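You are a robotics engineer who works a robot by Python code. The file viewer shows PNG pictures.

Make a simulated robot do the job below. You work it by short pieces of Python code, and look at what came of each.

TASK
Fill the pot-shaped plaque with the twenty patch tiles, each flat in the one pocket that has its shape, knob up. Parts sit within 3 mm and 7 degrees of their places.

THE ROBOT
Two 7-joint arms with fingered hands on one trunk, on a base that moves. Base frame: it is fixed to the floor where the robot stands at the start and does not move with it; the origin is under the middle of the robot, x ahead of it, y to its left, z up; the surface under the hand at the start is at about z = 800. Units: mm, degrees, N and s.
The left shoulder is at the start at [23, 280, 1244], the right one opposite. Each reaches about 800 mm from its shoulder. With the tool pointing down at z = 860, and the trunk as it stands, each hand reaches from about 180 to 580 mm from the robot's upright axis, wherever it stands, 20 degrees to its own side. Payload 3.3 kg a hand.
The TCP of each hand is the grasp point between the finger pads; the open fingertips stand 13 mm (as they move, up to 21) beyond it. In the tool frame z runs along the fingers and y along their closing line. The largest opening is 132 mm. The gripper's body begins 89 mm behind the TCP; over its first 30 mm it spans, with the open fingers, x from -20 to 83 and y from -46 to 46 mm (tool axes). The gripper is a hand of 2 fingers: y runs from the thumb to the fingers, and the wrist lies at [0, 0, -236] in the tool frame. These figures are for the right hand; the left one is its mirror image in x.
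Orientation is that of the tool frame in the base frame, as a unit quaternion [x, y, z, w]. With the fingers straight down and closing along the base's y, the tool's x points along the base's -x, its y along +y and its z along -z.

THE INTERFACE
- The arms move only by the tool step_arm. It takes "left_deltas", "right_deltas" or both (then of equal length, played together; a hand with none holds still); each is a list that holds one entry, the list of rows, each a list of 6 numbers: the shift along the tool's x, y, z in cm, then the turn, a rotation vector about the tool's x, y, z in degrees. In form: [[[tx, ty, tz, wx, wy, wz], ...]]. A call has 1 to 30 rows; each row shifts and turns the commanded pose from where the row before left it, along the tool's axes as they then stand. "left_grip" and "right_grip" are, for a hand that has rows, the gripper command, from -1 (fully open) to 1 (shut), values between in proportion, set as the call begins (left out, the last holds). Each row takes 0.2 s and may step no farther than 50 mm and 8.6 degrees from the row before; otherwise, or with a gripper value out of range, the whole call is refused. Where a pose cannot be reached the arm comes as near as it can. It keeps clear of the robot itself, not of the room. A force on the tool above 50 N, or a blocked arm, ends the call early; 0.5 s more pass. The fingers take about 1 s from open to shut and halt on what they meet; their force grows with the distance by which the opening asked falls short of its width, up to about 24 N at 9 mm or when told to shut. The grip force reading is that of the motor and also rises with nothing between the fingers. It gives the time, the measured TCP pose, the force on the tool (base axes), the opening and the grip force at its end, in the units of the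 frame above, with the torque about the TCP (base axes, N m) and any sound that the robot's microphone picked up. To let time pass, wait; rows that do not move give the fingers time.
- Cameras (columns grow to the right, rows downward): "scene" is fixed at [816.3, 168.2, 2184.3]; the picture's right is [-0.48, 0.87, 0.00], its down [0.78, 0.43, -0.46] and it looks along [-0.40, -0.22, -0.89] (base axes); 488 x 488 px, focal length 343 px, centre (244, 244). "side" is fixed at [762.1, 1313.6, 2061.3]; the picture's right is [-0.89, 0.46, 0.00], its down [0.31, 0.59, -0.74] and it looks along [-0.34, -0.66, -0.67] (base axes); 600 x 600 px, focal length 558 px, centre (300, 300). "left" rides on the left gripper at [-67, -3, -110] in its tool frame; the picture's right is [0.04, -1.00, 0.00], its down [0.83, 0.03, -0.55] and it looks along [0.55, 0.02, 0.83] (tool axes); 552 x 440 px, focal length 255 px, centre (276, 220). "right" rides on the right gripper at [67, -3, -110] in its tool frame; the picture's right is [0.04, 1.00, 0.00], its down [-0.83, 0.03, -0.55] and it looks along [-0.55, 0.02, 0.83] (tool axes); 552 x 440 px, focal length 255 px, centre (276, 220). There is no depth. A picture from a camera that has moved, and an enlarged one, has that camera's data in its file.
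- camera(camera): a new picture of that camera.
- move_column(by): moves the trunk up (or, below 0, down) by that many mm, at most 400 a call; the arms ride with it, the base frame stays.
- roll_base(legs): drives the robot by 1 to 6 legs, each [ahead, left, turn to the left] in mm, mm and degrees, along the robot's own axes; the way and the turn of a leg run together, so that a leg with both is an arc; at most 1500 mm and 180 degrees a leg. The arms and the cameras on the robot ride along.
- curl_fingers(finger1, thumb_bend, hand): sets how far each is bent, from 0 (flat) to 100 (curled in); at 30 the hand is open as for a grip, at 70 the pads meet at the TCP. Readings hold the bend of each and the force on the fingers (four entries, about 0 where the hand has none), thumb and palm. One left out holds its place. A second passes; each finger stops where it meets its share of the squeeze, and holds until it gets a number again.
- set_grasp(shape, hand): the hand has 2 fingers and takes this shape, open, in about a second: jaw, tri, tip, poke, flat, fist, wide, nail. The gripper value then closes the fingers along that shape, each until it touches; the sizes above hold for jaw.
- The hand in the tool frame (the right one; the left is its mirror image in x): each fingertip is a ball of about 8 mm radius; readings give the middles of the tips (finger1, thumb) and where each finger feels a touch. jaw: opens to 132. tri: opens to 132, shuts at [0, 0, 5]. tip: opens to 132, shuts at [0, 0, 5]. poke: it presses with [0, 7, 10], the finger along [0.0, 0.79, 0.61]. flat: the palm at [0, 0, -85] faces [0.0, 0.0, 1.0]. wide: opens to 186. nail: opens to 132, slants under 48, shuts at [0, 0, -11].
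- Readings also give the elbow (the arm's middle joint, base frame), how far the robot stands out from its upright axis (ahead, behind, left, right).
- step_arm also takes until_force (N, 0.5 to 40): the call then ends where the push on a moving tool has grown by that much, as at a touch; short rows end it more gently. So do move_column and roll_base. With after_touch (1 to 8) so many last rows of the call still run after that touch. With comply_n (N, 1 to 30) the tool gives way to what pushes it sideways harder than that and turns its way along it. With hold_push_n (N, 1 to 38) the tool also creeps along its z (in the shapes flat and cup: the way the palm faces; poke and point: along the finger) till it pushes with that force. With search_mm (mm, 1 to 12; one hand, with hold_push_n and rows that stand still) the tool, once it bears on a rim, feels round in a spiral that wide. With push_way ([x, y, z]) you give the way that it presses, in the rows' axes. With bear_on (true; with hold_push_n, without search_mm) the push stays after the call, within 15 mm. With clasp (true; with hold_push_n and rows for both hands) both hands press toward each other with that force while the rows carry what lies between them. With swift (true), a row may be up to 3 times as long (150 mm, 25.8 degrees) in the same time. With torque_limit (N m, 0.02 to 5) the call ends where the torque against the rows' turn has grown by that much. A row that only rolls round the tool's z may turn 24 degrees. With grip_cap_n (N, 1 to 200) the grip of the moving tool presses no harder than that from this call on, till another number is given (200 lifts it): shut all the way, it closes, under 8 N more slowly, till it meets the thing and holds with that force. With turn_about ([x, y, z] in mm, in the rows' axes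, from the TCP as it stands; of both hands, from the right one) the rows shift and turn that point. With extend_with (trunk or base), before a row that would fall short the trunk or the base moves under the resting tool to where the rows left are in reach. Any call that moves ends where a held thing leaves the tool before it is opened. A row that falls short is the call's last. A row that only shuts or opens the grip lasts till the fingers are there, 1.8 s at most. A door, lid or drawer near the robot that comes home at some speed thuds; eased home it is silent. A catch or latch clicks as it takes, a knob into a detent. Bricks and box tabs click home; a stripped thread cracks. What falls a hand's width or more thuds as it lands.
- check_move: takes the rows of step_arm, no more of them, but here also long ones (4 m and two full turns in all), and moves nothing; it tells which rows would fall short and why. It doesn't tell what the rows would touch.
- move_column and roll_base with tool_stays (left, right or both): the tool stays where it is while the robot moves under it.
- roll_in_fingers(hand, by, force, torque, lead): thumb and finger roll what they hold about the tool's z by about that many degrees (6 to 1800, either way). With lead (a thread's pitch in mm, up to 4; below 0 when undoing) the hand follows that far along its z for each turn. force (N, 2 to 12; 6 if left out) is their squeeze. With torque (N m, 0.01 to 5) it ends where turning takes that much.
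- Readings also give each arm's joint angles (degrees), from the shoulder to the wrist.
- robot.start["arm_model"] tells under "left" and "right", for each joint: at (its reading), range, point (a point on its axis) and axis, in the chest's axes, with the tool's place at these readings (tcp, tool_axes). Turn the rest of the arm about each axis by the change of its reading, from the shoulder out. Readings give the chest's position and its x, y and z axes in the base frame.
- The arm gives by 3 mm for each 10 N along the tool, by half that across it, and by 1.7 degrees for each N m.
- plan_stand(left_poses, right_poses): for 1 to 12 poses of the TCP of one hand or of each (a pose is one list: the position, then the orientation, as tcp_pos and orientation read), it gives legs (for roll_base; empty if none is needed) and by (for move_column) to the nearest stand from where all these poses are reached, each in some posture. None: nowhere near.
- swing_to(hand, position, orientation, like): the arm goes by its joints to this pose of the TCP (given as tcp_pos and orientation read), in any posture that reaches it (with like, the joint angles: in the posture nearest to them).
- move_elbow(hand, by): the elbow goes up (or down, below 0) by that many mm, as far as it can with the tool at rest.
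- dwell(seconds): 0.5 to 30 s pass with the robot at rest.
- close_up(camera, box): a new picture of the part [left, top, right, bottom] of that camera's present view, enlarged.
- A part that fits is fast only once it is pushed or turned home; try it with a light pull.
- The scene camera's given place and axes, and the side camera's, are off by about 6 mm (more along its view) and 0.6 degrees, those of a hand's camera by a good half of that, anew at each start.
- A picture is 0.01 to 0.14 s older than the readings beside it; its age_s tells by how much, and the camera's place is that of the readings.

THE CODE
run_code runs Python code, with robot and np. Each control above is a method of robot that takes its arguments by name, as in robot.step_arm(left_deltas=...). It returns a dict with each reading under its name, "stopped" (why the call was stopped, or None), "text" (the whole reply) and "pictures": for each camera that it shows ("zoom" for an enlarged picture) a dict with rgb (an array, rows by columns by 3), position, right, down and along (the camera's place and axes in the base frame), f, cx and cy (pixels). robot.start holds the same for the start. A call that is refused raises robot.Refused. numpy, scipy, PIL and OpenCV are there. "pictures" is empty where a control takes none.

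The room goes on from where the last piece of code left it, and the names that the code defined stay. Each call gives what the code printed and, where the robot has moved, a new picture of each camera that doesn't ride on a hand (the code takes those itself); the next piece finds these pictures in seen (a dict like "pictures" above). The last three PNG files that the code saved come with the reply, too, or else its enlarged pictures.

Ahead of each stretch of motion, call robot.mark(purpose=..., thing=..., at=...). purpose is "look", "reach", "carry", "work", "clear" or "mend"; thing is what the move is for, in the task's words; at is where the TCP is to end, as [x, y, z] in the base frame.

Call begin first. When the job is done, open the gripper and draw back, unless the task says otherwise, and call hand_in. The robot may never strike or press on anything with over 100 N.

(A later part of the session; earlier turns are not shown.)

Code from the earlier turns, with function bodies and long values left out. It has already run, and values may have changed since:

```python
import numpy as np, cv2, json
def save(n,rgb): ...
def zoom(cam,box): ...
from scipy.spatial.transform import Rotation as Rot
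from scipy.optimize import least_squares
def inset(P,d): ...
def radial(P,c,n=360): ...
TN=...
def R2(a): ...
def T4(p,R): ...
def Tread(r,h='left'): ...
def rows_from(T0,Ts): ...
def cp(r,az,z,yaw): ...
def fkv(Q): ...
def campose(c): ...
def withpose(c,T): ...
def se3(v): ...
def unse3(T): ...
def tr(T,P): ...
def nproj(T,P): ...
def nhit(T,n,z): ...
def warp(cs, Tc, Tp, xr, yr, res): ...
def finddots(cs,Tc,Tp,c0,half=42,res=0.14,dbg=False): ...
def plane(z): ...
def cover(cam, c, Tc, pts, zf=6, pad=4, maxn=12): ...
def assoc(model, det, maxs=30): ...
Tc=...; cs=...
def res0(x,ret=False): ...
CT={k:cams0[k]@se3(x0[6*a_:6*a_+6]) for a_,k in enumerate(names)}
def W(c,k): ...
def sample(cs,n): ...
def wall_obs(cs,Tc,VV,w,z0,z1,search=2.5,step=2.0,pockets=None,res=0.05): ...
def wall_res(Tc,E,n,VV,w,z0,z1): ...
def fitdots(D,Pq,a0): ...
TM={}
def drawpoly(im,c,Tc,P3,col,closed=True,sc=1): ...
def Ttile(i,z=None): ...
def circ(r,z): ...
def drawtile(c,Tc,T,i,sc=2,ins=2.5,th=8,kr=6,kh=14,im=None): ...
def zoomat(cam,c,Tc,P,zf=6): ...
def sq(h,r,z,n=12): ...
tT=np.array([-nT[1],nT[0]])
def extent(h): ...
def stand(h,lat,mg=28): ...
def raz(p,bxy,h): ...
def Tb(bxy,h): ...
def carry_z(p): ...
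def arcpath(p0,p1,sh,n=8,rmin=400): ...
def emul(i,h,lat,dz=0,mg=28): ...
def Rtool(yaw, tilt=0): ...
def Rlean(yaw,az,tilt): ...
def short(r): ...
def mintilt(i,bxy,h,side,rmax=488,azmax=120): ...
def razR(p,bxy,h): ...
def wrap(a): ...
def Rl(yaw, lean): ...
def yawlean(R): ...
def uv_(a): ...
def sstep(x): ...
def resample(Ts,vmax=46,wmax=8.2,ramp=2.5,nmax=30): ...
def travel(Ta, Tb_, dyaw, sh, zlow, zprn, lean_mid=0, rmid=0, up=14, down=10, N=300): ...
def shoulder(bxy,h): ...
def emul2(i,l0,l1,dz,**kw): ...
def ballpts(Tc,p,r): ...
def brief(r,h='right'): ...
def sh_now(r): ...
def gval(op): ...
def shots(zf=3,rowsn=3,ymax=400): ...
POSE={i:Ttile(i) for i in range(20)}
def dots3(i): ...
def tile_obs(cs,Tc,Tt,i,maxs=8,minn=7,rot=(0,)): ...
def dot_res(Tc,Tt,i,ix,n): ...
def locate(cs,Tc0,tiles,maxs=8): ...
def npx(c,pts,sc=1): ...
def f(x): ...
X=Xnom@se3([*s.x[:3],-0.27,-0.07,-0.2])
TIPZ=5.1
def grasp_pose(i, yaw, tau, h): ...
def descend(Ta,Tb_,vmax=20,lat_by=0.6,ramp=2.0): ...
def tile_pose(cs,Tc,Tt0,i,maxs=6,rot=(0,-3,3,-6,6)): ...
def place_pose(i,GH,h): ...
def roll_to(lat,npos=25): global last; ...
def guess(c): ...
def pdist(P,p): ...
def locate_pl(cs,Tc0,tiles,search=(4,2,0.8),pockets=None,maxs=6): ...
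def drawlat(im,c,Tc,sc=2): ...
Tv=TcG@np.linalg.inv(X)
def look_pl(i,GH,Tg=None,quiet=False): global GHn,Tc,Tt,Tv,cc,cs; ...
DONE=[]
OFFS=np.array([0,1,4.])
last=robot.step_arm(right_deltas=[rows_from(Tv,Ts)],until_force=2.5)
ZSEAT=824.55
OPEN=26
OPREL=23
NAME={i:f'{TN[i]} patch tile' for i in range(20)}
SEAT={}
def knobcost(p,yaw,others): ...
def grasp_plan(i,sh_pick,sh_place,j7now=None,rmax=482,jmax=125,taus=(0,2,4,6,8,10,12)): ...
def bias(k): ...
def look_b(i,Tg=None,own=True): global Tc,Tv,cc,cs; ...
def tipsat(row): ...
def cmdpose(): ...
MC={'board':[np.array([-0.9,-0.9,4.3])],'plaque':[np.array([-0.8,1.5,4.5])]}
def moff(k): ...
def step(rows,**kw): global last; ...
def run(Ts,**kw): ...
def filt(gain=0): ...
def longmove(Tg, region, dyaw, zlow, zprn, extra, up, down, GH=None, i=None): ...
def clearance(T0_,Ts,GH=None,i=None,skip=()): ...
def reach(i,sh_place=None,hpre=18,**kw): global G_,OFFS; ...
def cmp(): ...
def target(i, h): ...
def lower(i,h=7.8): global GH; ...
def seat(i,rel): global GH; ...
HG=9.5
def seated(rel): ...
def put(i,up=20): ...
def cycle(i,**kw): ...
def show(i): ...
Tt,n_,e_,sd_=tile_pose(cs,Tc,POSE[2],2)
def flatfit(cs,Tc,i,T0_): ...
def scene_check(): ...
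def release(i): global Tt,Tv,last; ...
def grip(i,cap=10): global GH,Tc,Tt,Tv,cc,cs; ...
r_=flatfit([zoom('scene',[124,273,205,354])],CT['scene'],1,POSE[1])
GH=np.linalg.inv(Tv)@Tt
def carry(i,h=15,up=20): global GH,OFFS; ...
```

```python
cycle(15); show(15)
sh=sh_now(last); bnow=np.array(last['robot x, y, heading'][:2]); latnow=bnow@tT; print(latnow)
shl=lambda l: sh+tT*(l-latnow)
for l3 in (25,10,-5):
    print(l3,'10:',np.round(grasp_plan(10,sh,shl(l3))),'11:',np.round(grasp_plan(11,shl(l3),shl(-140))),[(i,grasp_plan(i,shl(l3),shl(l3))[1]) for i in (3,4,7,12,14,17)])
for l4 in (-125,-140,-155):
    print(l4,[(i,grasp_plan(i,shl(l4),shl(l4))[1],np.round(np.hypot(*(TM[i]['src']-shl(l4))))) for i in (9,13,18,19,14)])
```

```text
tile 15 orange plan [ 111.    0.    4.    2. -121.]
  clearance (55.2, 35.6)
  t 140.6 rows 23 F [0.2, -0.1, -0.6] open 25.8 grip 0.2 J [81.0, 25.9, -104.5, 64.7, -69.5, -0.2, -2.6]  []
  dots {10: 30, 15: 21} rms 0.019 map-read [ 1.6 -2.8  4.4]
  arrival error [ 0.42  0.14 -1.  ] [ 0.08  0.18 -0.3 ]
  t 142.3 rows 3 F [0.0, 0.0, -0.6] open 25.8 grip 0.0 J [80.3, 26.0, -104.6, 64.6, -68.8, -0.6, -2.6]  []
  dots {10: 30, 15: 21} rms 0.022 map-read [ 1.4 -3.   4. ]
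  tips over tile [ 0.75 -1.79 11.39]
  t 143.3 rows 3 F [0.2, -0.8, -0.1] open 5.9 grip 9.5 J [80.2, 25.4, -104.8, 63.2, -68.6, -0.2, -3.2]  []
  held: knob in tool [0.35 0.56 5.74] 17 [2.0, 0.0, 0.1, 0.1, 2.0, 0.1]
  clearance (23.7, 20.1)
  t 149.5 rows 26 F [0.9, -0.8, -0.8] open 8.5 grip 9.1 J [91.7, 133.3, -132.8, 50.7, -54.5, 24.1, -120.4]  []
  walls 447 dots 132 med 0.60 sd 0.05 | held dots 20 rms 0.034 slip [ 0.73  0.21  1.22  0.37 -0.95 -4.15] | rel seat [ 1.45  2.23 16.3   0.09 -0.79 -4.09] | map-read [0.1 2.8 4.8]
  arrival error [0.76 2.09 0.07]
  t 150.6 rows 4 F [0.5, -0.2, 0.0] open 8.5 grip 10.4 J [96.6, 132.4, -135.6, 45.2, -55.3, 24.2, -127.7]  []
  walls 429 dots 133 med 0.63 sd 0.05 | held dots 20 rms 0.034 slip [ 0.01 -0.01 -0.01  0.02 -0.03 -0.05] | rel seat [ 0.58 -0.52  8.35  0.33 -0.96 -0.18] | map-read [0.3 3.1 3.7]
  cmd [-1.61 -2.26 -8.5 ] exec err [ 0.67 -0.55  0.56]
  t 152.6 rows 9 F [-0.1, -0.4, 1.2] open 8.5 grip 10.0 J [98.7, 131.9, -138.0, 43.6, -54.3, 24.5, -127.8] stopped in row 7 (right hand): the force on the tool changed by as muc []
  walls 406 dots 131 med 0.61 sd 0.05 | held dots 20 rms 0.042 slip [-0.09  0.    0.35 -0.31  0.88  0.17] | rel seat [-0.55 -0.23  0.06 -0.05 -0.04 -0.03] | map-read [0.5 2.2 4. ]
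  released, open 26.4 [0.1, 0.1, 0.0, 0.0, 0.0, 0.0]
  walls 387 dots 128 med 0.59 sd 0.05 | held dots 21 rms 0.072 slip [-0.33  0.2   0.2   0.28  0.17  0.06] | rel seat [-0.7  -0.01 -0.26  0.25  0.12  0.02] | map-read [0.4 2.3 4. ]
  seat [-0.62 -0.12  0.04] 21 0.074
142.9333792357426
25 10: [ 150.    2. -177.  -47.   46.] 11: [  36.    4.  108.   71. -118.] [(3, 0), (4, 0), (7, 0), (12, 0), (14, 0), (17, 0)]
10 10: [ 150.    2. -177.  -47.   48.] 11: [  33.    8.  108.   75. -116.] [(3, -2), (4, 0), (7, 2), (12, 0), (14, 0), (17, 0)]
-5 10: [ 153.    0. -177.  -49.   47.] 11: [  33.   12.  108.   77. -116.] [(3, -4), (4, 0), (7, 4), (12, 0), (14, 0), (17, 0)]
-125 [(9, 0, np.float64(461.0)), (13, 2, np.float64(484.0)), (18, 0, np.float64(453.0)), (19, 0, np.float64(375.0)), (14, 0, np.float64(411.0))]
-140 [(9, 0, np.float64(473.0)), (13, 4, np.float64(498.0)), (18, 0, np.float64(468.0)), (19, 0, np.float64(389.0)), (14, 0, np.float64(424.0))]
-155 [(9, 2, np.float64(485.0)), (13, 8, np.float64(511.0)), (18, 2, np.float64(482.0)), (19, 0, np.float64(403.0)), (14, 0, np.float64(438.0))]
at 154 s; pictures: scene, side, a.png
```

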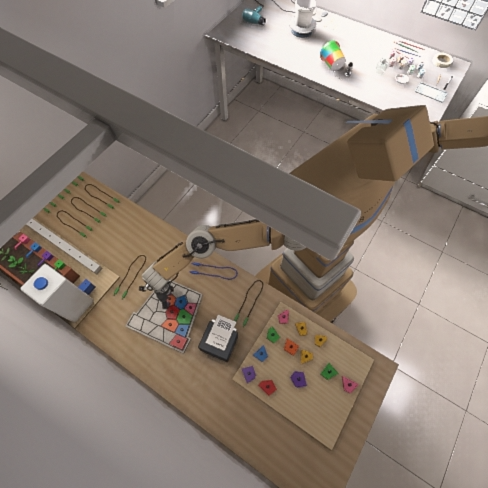

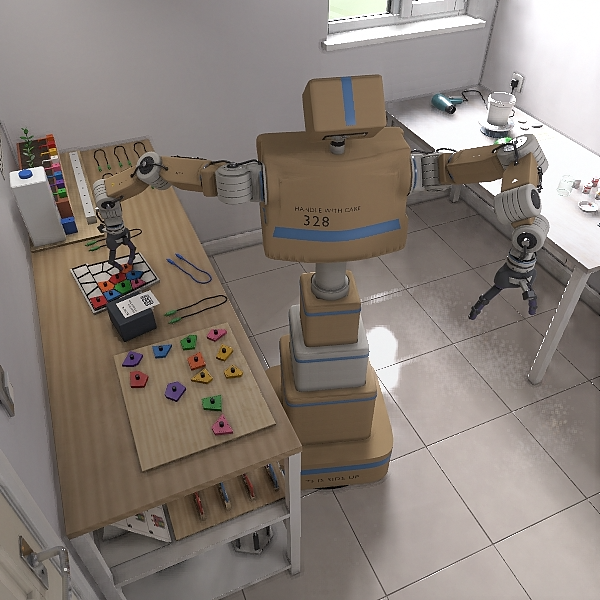

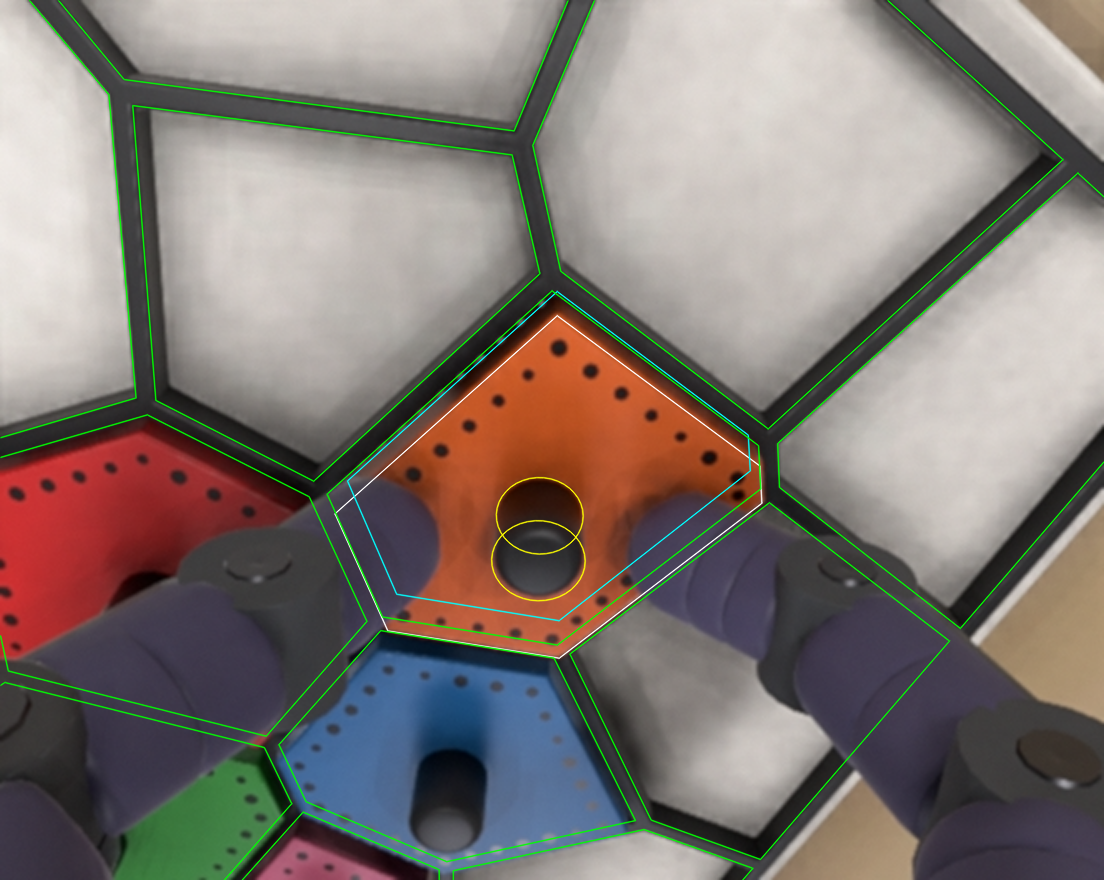

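```python
def grip(i,cap=7.5):
    global GH,Tt,Tv,Tc,cc,cs
    yaw,tau=G_[:2]; Tg=T4(grasp_pose(i,yaw,tau,10.4)[:3,3],Tv[:3,:3])
    robot.mark(purpose='reach',thing='knob of the '+NAME[i],at=grasp_pose(i,yaw,tau,HG)[:3,3].round().tolist())
    run(descend(Tv,Tg,vmax=6,ramp=1.5)); look_b(i,Tg); e=tr(Tv,[0,0,TIPZ])-POSE[i][:3,3]; fz=last['right_ft_force'][2]; print('  tips over tile',e.round(2))
    d=np.array([0,0,HG])-e
    if e[2]<8.8 and fz>1.2: d[2]+=0.3*fz
    step(rows_from(Tv,[T4(Tv[:3,3]+d,Tv[:3,:3])])+[[0]*6]*2,right_grip=1,grip_cap_n=cap)
    if last['right_opening']>11.5 or last['right_grasp_force']<2.5: step([[0]*6]*2,right_grip=1)
    assert 4<last['right_opening']<12 and last['right_grasp_force']>2.5
    cc,cs=shots(); Tc,ob,s=locate(cs,T4(Tv[:3,3]+d,Tv[:3,:3])@X,[i]); Tv=Tc@np.linalg.inv(X); GH=np.linalg.inv(Tv)@POSE[i]
    print('  held: knob in tool',tr(GH,[0,0,HG]).round(2),len(ob[i][0]),last['right_finger forces'])
tile_pose.__defaults__=(6,(0,-3,3,-6,6,-9,9))
def lift_roll(i,lat):
    global Tv,GH,Tt,OFFS
    robot.mark(purpose='carry',thing=NAME[i]+' to its pocket in the plaque',at=place_pose(i,GH,0)[:3,3].round().tolist())
    run(descend(Tv,T4(Tv[:3,3]+[0,0,42],Tv[:3,:3]),vmax=20)); assert last['stopped'] is None and last['right_opening']>4
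    roll_to(lat); assert last['stopped'] is None
    OFFS=np.array([0.5,-2,3.5]); look_b(i,own=False); Tt,n_,e_,sd_=tile_pose(cs,Tc,Tv@GH,i); print('  slip',unse3(np.linalg.inv(Tv@GH)@Tt).round(2),n_); GH=np.linalg.inv(Tv)@Tt
reach(10,sh_place=shl(20),rmax=478); grip(10); lift_roll(10,20); put(10,up=0); show(10)
```

```text
tile 10 pink plan [ 174.    2. -177.  -71.   22.]
  clearance (1000000000.0, 26.1)
  t 159.6 rows 24 F [0.5, 0.8, 0.8] open 28.0 grip 0.1 J [79.7, 28.4, -103.4, 45.8, -69.7, 7.6, -85.3]  []
  dots {10: 19, 11: 28, 17: 12} rms 0.027 map-read [ 0.5 -1.7  3.9]
  arrival error [ 1.5  -2.87 -0.39] [-0.14  0.11  0.25]
  t 160.5 rows 3 F [0.8, 0.3, -0.1] open 28.0 grip 0.1 J [78.9, 26.0, -104.6, 41.7, -68.8, 9.2, -86.6]  []
  dots {10: 18, 11: 28, 17: 12} rms 0.066 map-read [ 0.2 -3.5  3.2]
  tips over tile [-0.26  1.36 10.51]
  t 161.6 rows 3 F [-0.3, 0.5, -0.1] open 9.3 grip 2.8 J [78.9, 26.8, -104.1, 43.2, -68.8, 8.5, -86.1]  []
  held: knob in tool [-0.02 -0.    6.21] 15 [1.3, 0.0, 0.0, 0.0, 1.5, 0.0]
  t 163.0 rows 5 F [0.0, -0.7, 0.3] open 9.8 grip 7.4 J [85.2, 30.5, -104.8, 52.7, -72.6, 8.6, -81.1]  []
t 164.9 stop None | pos [533.4, 336.3, 879.1] q [0.998, -0.053, -0.016, 0.0] F [-0.2, -0.9, 0.0] open 9.8 grip 7.2 J [85.2, 30.3, -104.9, 52.3, -72.7, 8.7, -81.3] base [25.9, 19.2, 69.1]
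  dots {7: 13, 11: 23, 12: 27, 13: 30, 17: 9, 18: 20, 19: 15} rms 0.037 map-read [ 0.7 -2.4  4.3]
  slip [-0.03 -0.06  0.29  0.36  0.06  0.02] 15
  retry right hand would fall short: row 26 (row 26: joint 3 at its end (1 is at the shoulder); short by 12.0 mm and 0.0 degrees; another posture of the arm reaches the
  retry right hand would fall short: row 26 (row 26: joint 3 at its end (1 is at the shoulder); short by 12.0 mm and 0.0 degrees; another posture of the arm reaches the
  retry right hand would fall short: row 26 (row 26: joint 3 at its end (1 is at the shoulder); short by 8.0 mm and 0.0 degrees; another posture of the arm reaches the 
  retry right hand would fall short: row 26 (row 26: joint 3 at its end (1 is at the shoulder); short by 8.0 mm and 0.0 degrees; another posture of the arm reaches the 
  retry right hand would fall short: row 26 (row 26: joint 3 at its end (1 is at the shoulder); short by 8.0 mm and 0.0 degrees; another posture of the arm reaches the 
Traceback (most recent call last):
  File "code53", line 21, in <module>
    reach(10,sh_place=shl(20),rmax=478); grip(10); lift_roll(10,20); put(10,up=0); show(10)
                                                                     ~~~^^^^^^^^^
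  File "code47", line 5, in put
    rel=carry(i,up=up); rel=lower(i)
  File "code51", line 6, in carry
    Ts0,Ts,o=longmove(Tg,'plaque',G_[2],882,930,extra,up=up,down=12)
             ~~~~~~~~^^^^^^^^^^^^^^^^^^^^^^^^^^^^^^^^^^^^^^^^^^^^^^^
  File "code44", line 19, in longmove
    assert not ck[0] and len(Ts)<=30
           ^^^^^^^^^^^^^^^^^^^^^^^^^
AssertionError
at 165 s; pictures: scene, side, 1276_zoom.png, 1277_zoom.png, 1278_zoom.png
```

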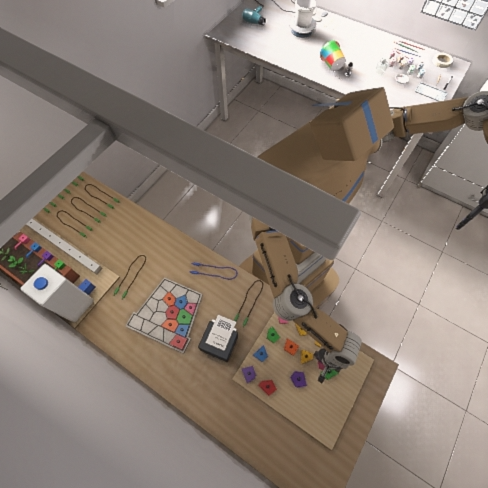

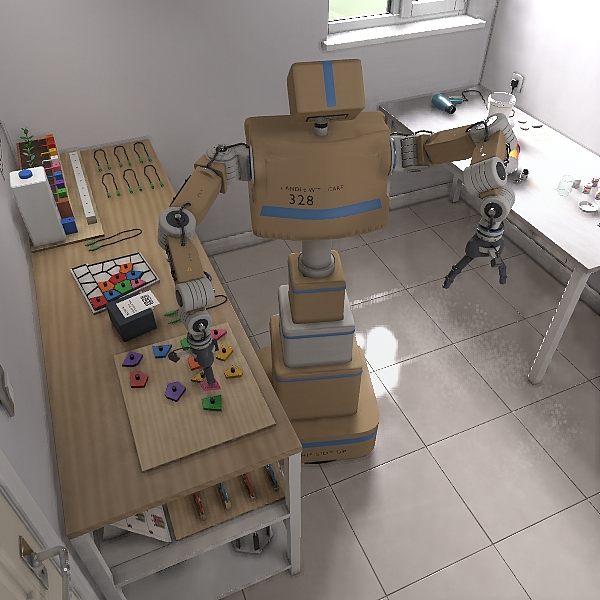

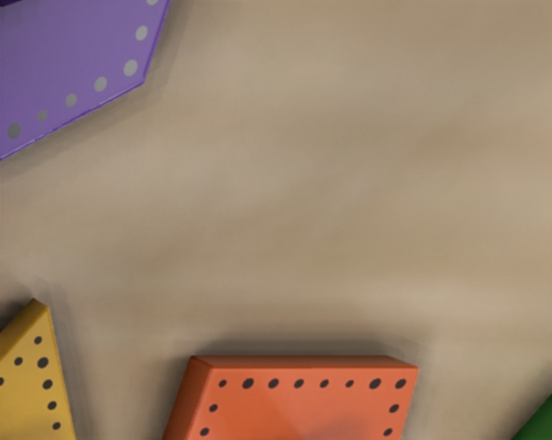

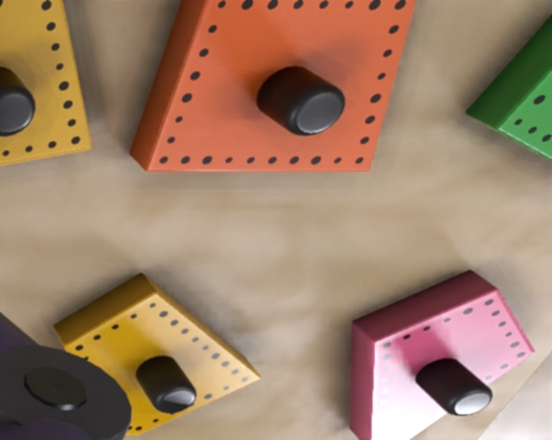

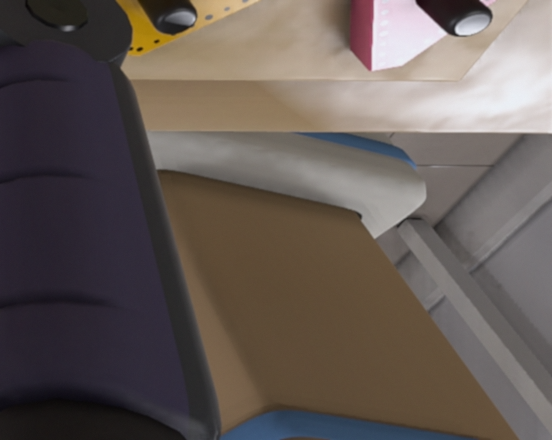

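```python
i=10; sh=sh_now(last); Tk=cmdpose(); o=moff('plaque'); Ts0=T4(Tk[:3,3]+o,Tk[:3,:3]); Tg=place_pose(i,GH,15); print(sh,np.hypot(*(Tg[:2,3]-sh)),razR(Tg[:2,3],np.array(last['robot x, y, heading'][:2]),69.1))
for dz in (0,-10,-20,-30,-45):
  for dl_ in (0,-15,-30):
    S_=T4([*(-tT*dl_),-dz],np.eye(3))
    Ts=resample(travel(np.linalg.inv(S_)@Ts0 if dz==0 else T4(Ts0[:3,3]+[*(tT*dl_),0],Ts0[:3,:3]),Tg,G_[2],sh+tT*dl_,882,930,rmid=380,up=0,down=12),nmax=29)
    Ts=Ts[1::2]+[Tg]+[place_pose(i,GH,h) for h in (12,9,7,5,3,1,-1,-3)]
    f_,tx=short(robot.check_move(right_deltas=[rows_from(Ts0,[S_@T for T in Ts])])); print(dz,dl_,len(Ts),f_,tx[tx.find('(row'):][:100] if f_ else '')
save('a.png',np.zeros((8,8,3)))
```

```text
[295.3966 -60.6807] 493.2398165085487 (np.float64(493.6352731412526), np.float64(95.3046181138121))
0 0 21 [] 
0 -15 21 [] 
0 -30 21 [] 
-10 0 21 [] 
-10 -15 21 [] 
-10 -30 21 [] 
-20 0 21 [] 
-20 -15 21 [9, 10, 11] (row 9: joint 3, 5 at its end (1 is at the shoulder); short by 18.0 mm and 5.0 degrees; another post
-20 -30 21 [9, 10, 11, 12] (row 9: joint 3, 5 at its end (1 is at the shoulder); short by 19.0 mm and 5.0 degrees; another post
-30 0 21 [9, 10, 11, 12, 13, 14, 15, 16, 17] (row 9: joint 3, 5 at its end (1 is at the shoulder); short by 29.0 mm and 7.0 degrees; another post
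-30 -15 21 [9, 10, 11, 12, 13, 14, 15, 16, 17] (row 9: joint 3, 5 at its end (1 is at the shoulder); short by 31.0 mm and 8.0 degrees; another post
-30 -30 21 [9, 10, 11, 12, 13, 14, 15, 16, 17, 18] (row 9: joint 3, 5 at its end (1 is at the shoulder); short by 31.0 mm and 8.0 degrees; another post
-45 0 21 [9, 10, 11, 12, 13, 14, 15, 16, 17, 18, 19, 20, 21] (row 9: joint 3, 5 at its end (1 is at the shoulder); short by 54.0 mm and 13.0 degrees; another pos
-45 -15 21 [9, 10, 11, 12, 13, 14, 15, 16, 17, 18, 19, 20, 21] (row 9: joint 3, 5 at its end (1 is at the shoulder); short by 54.0 mm and 13.0 degrees; another pos
-45 -30 21 [9, 10, 11, 12, 13, 14, 15, 16, 17, 18, 19, 20, 21] (row 9: joint 3, 5 at its end (1 is at the shoulder); short by 52.0 mm and 13.0 degrees; another pos
at 165 s; pictures: scene, side, a.png
```

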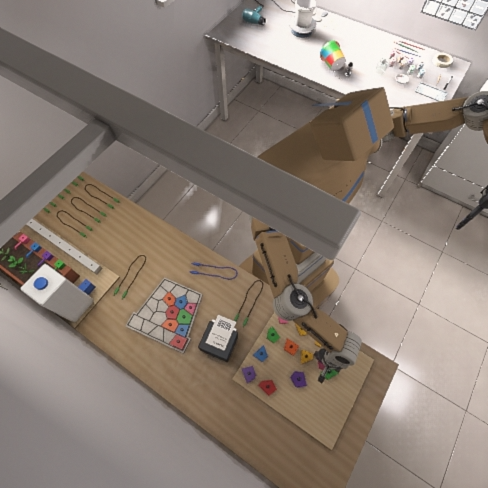

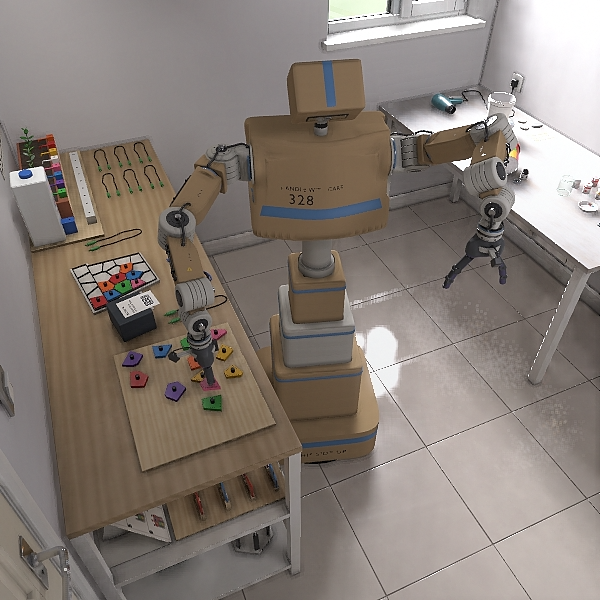

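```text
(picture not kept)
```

```python
d1=Tg[:2,3]-sh; u1=np.r_[d1/np.hypot(*d1),0]
Tp=resample(travel(Ts0,Tg,G_[2],sh,882,930,rmid=380,up=0,down=12),nmax=29)
for ex in (0,4,8,12):
    Ts=Tp[1:-3:2]+Tp[-3:]+[T4(place_pose(i,GH,h)[:3,3]+u1*ex*min(1,(15-h)/8),Tg[:3,:3]) for h in (12,9,7,5,3,1,-1,-3,-6,-9,-12,-15,-18)]
    f_,tx=short(robot.check_move(right_deltas=[rows_from(Ts0,Ts)])); print(ex,len(Ts),f_,tx[tx.find('(row'):][:100] if f_ else '')
save('a.png',np.zeros((8,8,3)))
```

```text
0 27 [] 
4 27 [] 
8 27 [] 
12 27 [16] (row 16: joint 3 at its end (1 is at the shoulder); short by 4.0 mm and 0.0 degrees; another posture
at 165 s; pictures: scene, side, a.png
```

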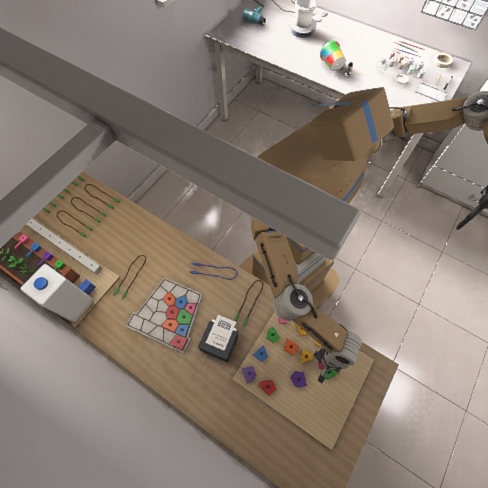

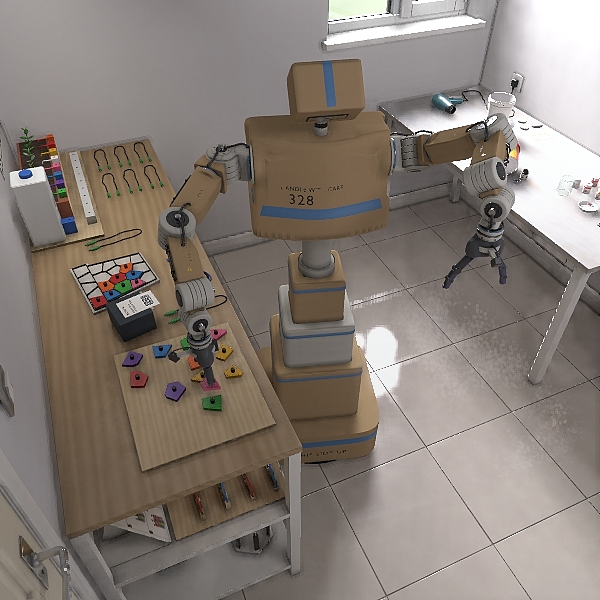

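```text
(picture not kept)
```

```python
def longmove(Tg,region,dyaw,zlow,zprn,extra,up,down,GH=None,i=None):
    sh=sh_now(last); Tk=cmdpose(); o=moff(region); Ts0=T4(Tk[:3,3]+o,Tk[:3,:3])
    ex=[T4(Tg[:3,3]+(extra[0][:3,3]-Tg[:3,3])*s_,Tg[:3,:3]) for s_ in np.linspace(0,1,7)[1:]]
    for lm,rm in ((0,380),(0,430),(6,400),(12,420),(12,470)):
        Ts=resample(travel(Ts0,Tg,dyaw,sh,zlow,zprn,rmid=rm,lean_mid=lm,up=up,down=down),nmax=29)
        ck=short(robot.check_move(right_deltas=[rows_from(Ts0,Ts)]))
        if not ck[0]: ck=short(robot.check_move(right_deltas=[rows_from(Ts0,(Ts if len(Ts)<=24 else Ts[1:-3:2]+Ts[-3:])+ex)]))
        if not ck[0]: break
        print('  retry',ck[1][:160])
    assert not ck[0] and len(Ts)<=30
    return Ts0,Ts,o
rel=carry(10,up=0); rel=lower(10); show(10)
```

```text
clearance (1000000000.0, 20.9)
  t 170.4 rows 25 F [-0.8, -0.3, 0.4] open 9.7 grip 7.0 J [100.0, 104.9, -147.1, 41.9, -49.6, 30.9, 23.0]  []
  walls 280 dots 97 med 0.45 sd 0.08 | held dots 15 rms 0.035 slip [ 0.19 -0.02 -0.19  0.98 -0.27  0.01] | rel seat [ 0.16 -4.59 16.76  0.97 -0.22  0.03] | map-read [-1.3  3.   3.5]
  arrival error [-0.01 -4.57  1.95]
  t 172.4 rows 4 F [0.0, -0.5, -1.1] open 9.7 grip 7.4 J [72.3, 100.1, -147.5, 52.9, -17.1, 37.3, 52.6]  []
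  walls 303 dots 96 med 0.52 sd 0.08 | held dots 14 rms 0.040 slip [ 0.28 -0.17  0.11 -0.34  0.06  0.32] | rel seat [-0.09  2.04  5.54  0.76 -0.09  0.32] | map-read [-1.2  2.5  4.3]
  cmd [-0.2   4.42 -8.96] exec err [-0.31  2.34 -2.36]
at 172 s; pictures: scene, side, a.png
```

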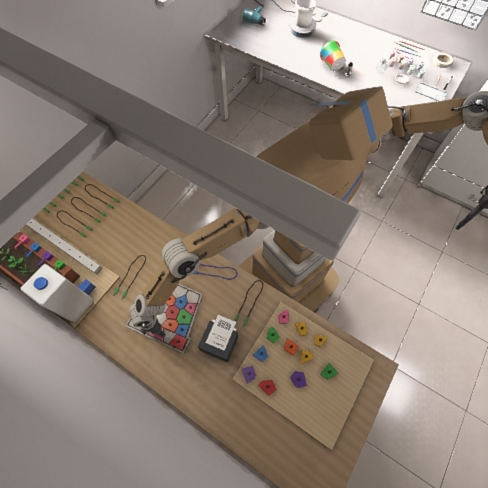

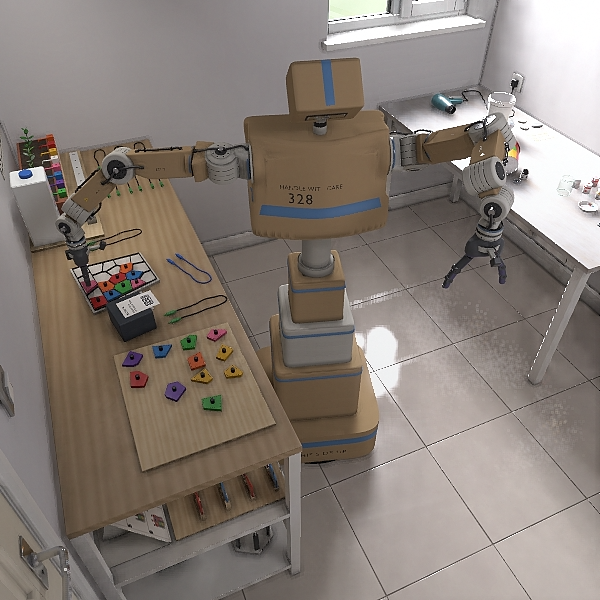

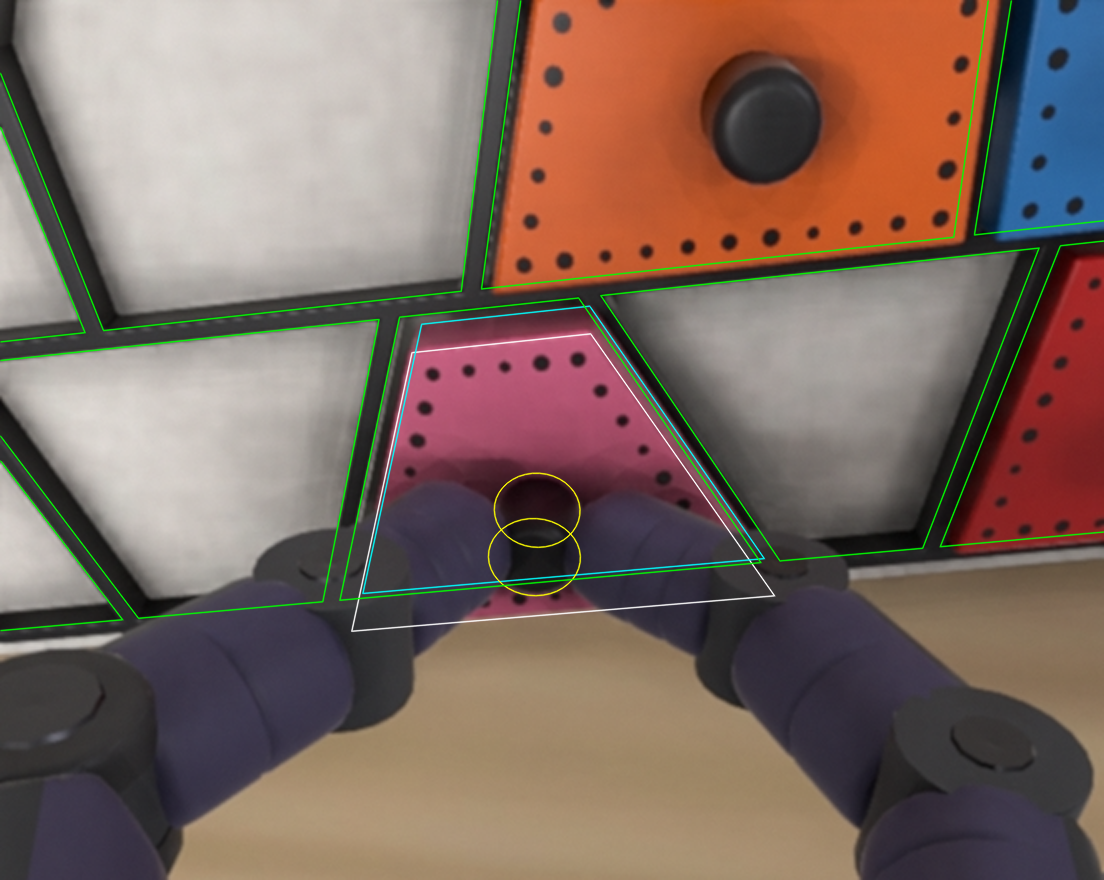

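```python
Tq=target(10,7.0); Ta=Tv; run([Tq]); rel=look_pl(10,GH,Tq); GH=GHn; print('exec err',(Tv[:3,3]-Tq[:3,3]).round(2))
print(short(robot.check_move(right_deltas=[rows_from(Tv,[target(10,h) for h in (6.4,5.6,3.8,2.0,0.8,-0.2,-1.1,-2.0,-2.8)])])))
show(10)
```

```text
t 173.1 rows 1 F [-0.1, -0.1, 0.5] open 9.7 grip 7.4 J [71.8, 100.3, -146.7, 52.7, -17.7, 37.7, 52.5]  []
  walls 308 dots 96 med 0.49 sd 0.08 | held dots 14 rms 0.039 slip [-0.02  0.1  -0.03  0.43 -0.09 -0.43] | rel seat [-0.03  0.33  7.62  1.13 -0.1  -0.64] | map-read [-1.   2.6  5. ]
exec err [0.03 0.38 0.65]
([], 'every row is in reach')
at 173 s; pictures: scene, side, a.png
```

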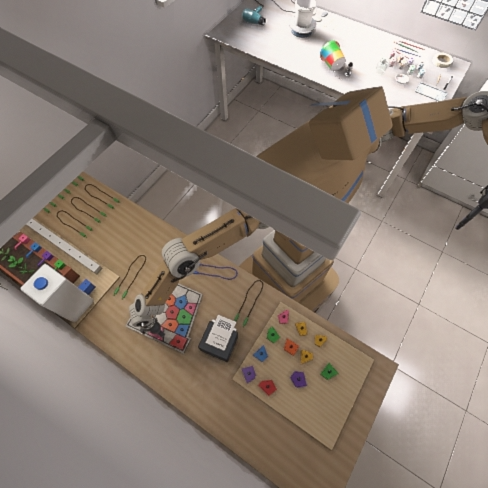

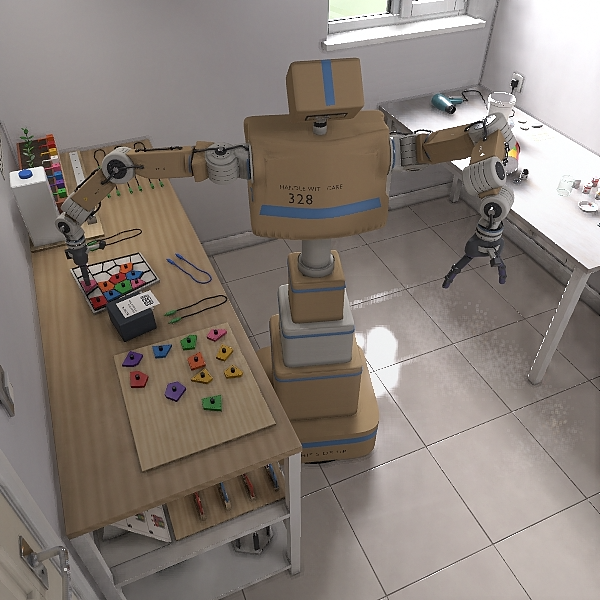

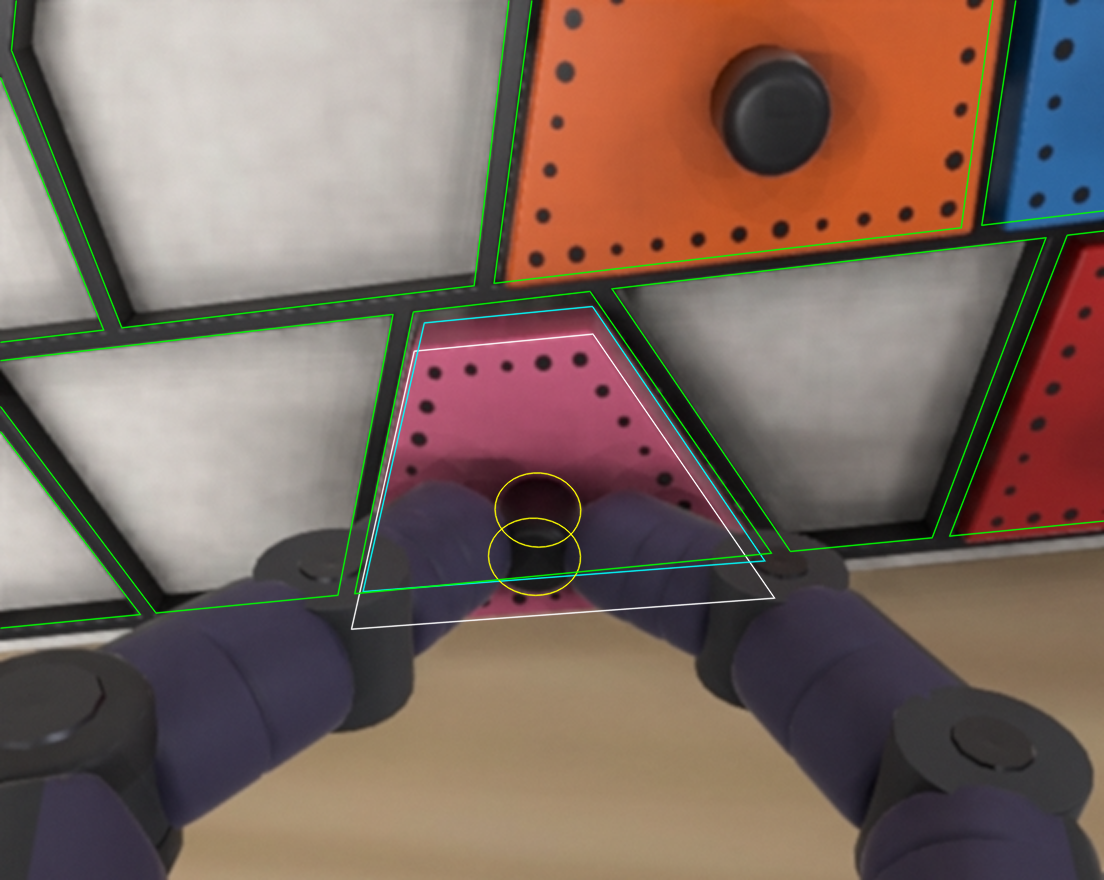

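```python
rel=seat(10,rel); assert seated(rel); assert release(10); show(10)
```

```text
t 175.3 rows 9 F [-0.1, -0.9, 0.8] open 9.6 grip 7.4 J [50.9, 95.5, -145.4, 53.5, 7.3, 38.1, 72.5] stopped in row 9 (right hand): the force on the tool changed by as muc []
  walls 287 dots 96 med 0.54 sd 0.08 | held dots 14 rms 0.042 slip [ 0.39 -0.2   0.39 -1.32 -0.19  0.09] | rel seat [-0.63  0.41  0.09 -0.19 -0.31 -0.  ] | map-read [-1.   2.1  3.5]
  released, open 25.0 [0.0, 0.0, 0.1, 0.0, 0.0, 0.0]
  walls 287 dots 96 med 0.54 sd 0.07 | held dots 18 rms 0.046 slip [-0.11 -0.44  0.28 -0.09  0.1  -0.06] | rel seat [-0.57  0.41  0.01 -0.3  -0.22 -0.01] | map-read [-1.   2.   3.5]
  seat [-0.57  0.42  0.04] 18 0.055
at 176 s; pictures: scene, side, a.png
```

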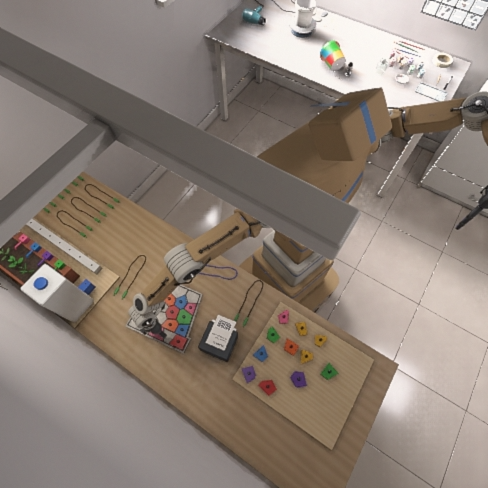

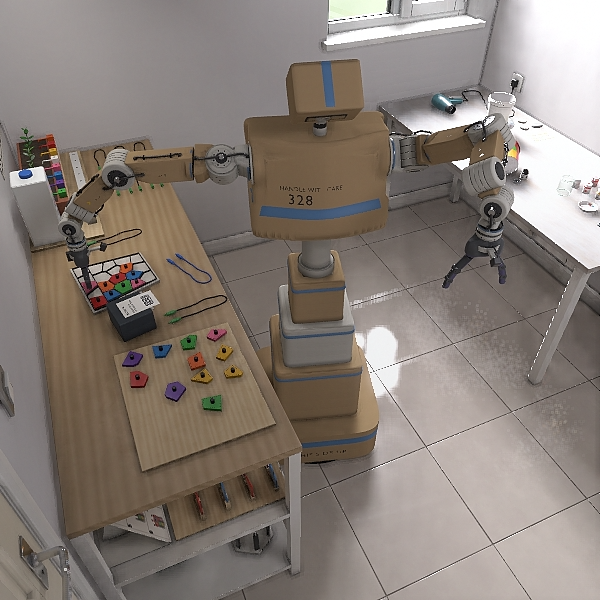

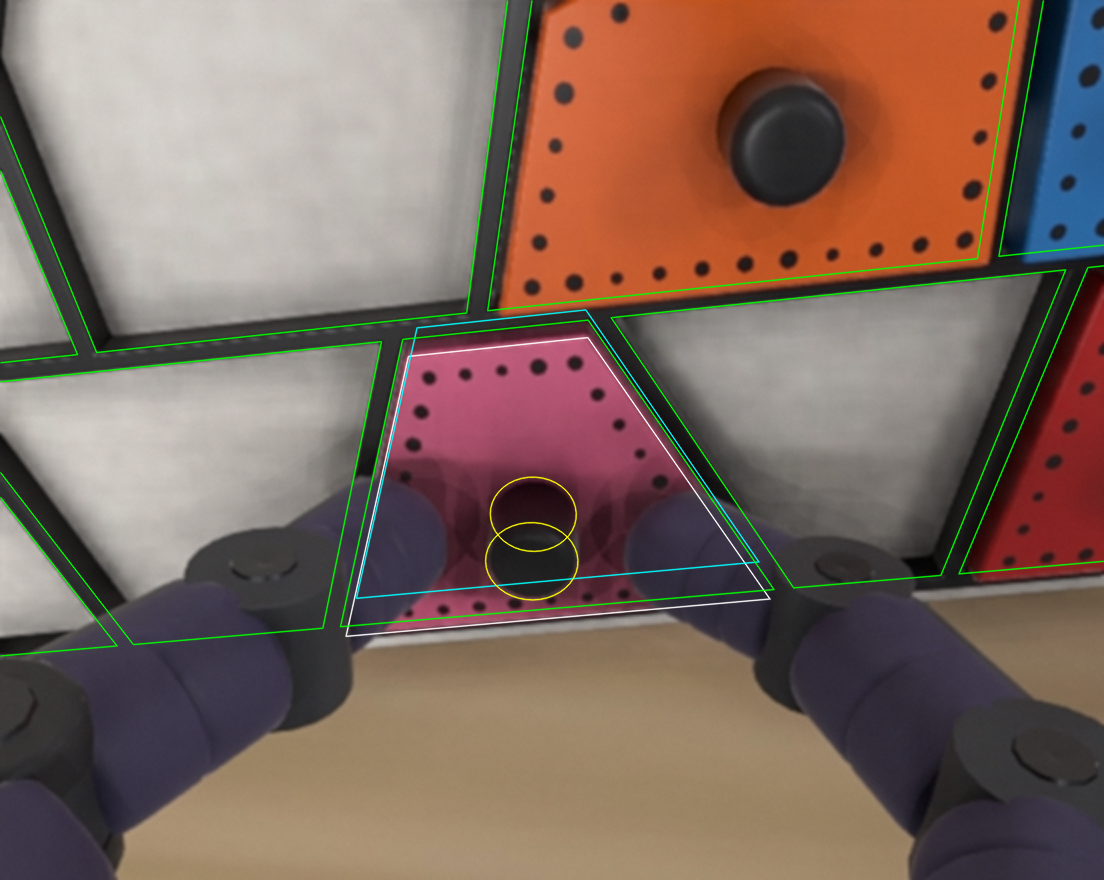

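```python
def grasp_plan(i,sh_pick,sh_place,j7now=None,rmax=484,jmax=120,taus=(0,2,4,6,8,10,12)):
    best=None; ob=[POSE[k][:2,3] for k in POSE if k!=i]; src=POSE[i][:2,3]; rot=-np.degrees(np.arctan2(POSE[i][1,0],POSE[i][0,0]))
    for tau in taus:
        for sg in ((1,) if tau==0 else (1,-1)):
            for yaw in np.arange(-180,180,3.):
                for dl in (rot,rot-360):
                    if abs(dl)>215: continue
                    w0=src-236*np.sin(np.radians(sg*tau))*uv_(yaw)-sh_pick; w1=TM[i]['c']-236*np.sin(np.radians(sg*tau))*uv_(yaw+dl)-sh_place
                    az1=69-np.degrees(np.arctan2(w1[1],w1[0]))
                    if np.hypot(*w0)>rmax or np.hypot(*w1)>np.interp(az1,[90,110],[452,478]): continue
                    j0=wrap(np.degrees(np.arctan2(w0[1],w0[0]))+45-yaw); j1=j0+np.degrees(np.arctan2(w1[1],w1[0])-np.arctan2(w0[1],w0[0]))-dl
                    if max(abs(j0),abs(j1))>jmax: continue
                    cost=abs(j1-j0)+0.4*abs(dl)+(0 if j7now is None else 0.6*abs(j0-j7now))+0.4*max(abs(j0),abs(j1))+knobcost(TM[i]['c'],yaw+dl,ob)
                    cost+=0.15*np.linalg.norm(TM[i]['c']+10*uv_(yaw+dl)-[645,-290])
                    if best is None or cost<best[0]: best=(cost,yaw,sg*tau,dl,j0,j1)
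        if best: return best[1:]
def reach(i,sh_place=None,hpre=18,**kw):
    global G_,OFFS
    sh=sh_now(last); d0=Tv[:2,3]-sh; jr=last['right_joint angles'][6]; j7=jr+wrap(np.degrees(np.arctan2(d0[1],d0[0]))+45-yawlean(Tv[:3,:3])[0]-jr)
    yaw,tau,dl,j0,j1=G_=grasp_plan(i,sh,sh if sh_place is None else sh_place,j7,**kw); print('tile',i,TN[i],'plan',np.round(G_))
    Tg=grasp_pose(i,yaw,tau,hpre); d1=Tg[:2,3]-sh; daz=np.degrees(np.arctan2(d1[1],d1[0])-np.arctan2(d0[1],d0[0]))
    extra=[T4(grasp_pose(i,yaw,tau,6)[:3,3]+3*np.r_[d1/np.hypot(*d1),0],Tg[:3,:3])]
    Ts0,Ts,o=longmove(Tg,'board',daz-(j0-j7),872,918,extra,up=12,down=7)
    cl=clearance(Ts0,Ts,i=i,skip=DONE[-1:]); print('  clearance',cl); assert cl[0]>12 and cl[1]>1
    robot.mark(purpose='reach',thing='knob of the '+NAME[i],at=grasp_pose(i,yaw,tau,HG)[:3,3].round().tolist())
    step(rows_from(Ts0,Ts),right_grip=gval(OPEN)); assert last['stopped'] is None
    OFFS=np.array([0.5,-2,3.5]); look_b(i); e=Tv[:3,3]-Tg[:3,3]; MC['board'].append(e+o); print('  arrival error',e.round(2),unse3(np.linalg.inv(Tg)@Tv)[3:].round(2))
def put(i,up=20):
    global GH
    rel=carry(i,up=up); rel=lower(i,9.5 if last['right_joint angles'][2]<-142 else 7.8)
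    if np.hypot(*rel[:2])>2.0 or rel[2]<6.2 or rel[2]>9.3:
        Tq=target(i,7.2); run([Tq]); rel=look_pl(i,GH,Tq); GH=GHn
    rel=seat(i,rel); assert seated(rel),'not seated'
    assert release(i),'not flat after release'
sh=sh_now(last); print([(i,np.round(grasp_plan(i,sh,sh)).tolist()) for i in (3,4,7,12,14,17)])
cycle(17); show(17)
```

```text
[(3, [141.0, 0.0, -161.0, -64.0, 23.0]), (4, [78.0, 0.0, -54.0, -9.0, -23.0]), (7, [114.0, 0.0, -124.0, -22.0, 23.0]), (12, [81.0, 4.0, -106.0, 18.0, 49.0]), (14, [51.0, 0.0, 33.0, 33.0, -74.0]), (17, [15.0, 0.0, 92.0, 97.0, -99.0])]
tile 17 yellow plan [  36.    0.   92.   76. -120.]
  clearance (119.7, 23.7)
  t 181.6 rows 20 F [0.1, 0.3, 0.2] open 27.7 grip 0.0 J [80.3, 34.9, -102.9, 81.3, -69.8, -5.8, 79.2]  []
  dots {3: 15, 11: 28, 13: 29, 17: 22, 18: 27} rms 0.024 map-read [ 2.5 -1.3  4.2]
  arrival error [ 2.44  3.84 -0.13] [-0.17 -0.11 -0.16]
  t 182.7 rows 4 F [0.1, 0.6, 0.0] open 27.7 grip 0.1 J [79.2, 35.4, -103.0, 82.5, -69.1, -7.0, 79.8]  []
  dots {3: 13, 11: 28, 12: 7, 13: 28, 17: 18, 18: 28} rms 0.029 map-read [ 2.2 -2.   4.3]
  tips over tile [-0.59 -1.87 10.57]
  t 183.8 rows 3 F [-0.1, -0.3, 1.7] open 8.9 grip 2.6 J [79.0, 35.1, -103.0, 81.9, -68.9, -6.9, 79.4]  []
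  held: knob in tool [-0.66  0.58  4.63] 16 [1.1, 0.0, 0.1, 0.0, 1.5, 0.1]
  clearance (24.5, 20.2)
  t 189.2 rows 22 F [-0.1, -0.1, 0.1] open 8.8 grip 8.3 J [82.5, 124.1, -128.9, 70.1, -47.6, 18.1, -107.3]  []
  walls 424 dots 171 med 0.48 sd 0.04 | held dots 15 rms 0.039 slip [-0.24  0.78  0.24  0.38 -0.52 -1.72] | rel seat [ 2.94  3.61 15.63 -0.04 -0.5  -2.  ] | map-read [-0.8  3.2  4.3]
  arrival error [3.18 2.93 0.39]
  t 190.4 rows 4 F [0.1, 0.2, 0.2] open 8.8 grip 7.8 J [83.7, 124.4, -131.8, 69.4, -45.5, 18.9, -109.8]  []
  walls 401 dots 174 med 0.56 sd 0.04 | held dots 15 rms 0.038 slip [ 0.   -0.    0.02  0.   -0.04 -0.02] | rel seat [-2.66 -0.68  7.47  0.5  -0.53  0.19] | map-read [-0.5  4.   4.2]
  cmd [-3.   -3.57 -7.83] exec err [-2.57 -0.8  -0.36]
  t 190.9 rows 1 F [0.0, 0.0, 0.5] open 8.8 grip 7.6 J [84.1, 123.8, -132.3, 68.5, -45.4, 19.4, -109.8]  []
  walls 379 dots 173 med 0.53 sd 0.04 | held dots 15 rms 0.038 slip [-0.    0.   -0.01  0.02 -0.02 -0.01] | rel seat [-0.04 -0.96  6.84  0.48 -0.55  0.15] | map-read [-1.   3.6  3.7]
  t 193.2 rows 9 F [2.5, 0.6, 1.6] open 8.4 grip 7.4 J [85.7, 123.5, -134.4, 67.8, -44.5, 19.2, -109.8] stopped in row 9 (right hand): the force on the tool changed by as muc []
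  walls 397 dots 170 med 0.56 sd 0.04 | held dots 15 rms 0.038 slip [ 0.26  0.15  0.25 -0.49  0.58 -0.2 ] | rel seat [-0.67 -0.18  0.06  0.04 -0.01 -0.03] | map-read [0.3 2.8 4. ]
  released, open 27.1 [0.4, 0.1, 0.0, 0.0, 0.1, 0.0]
  walls 375 dots 172 med 0.52 sd 0.04 | held dots 18 rms 0.031 slip [ 0.6   0.42  0.29  0.06 -0.11 -0.04] | rel seat [-0.63 -0.06 -0.03  0.07 -0.08 -0.09] | map-read [0.4 2.8 4. ]
  seat [-0.62 -0.07 -0.07] 18 0.031
at 194 s; pictures: scene, side, a.png
```

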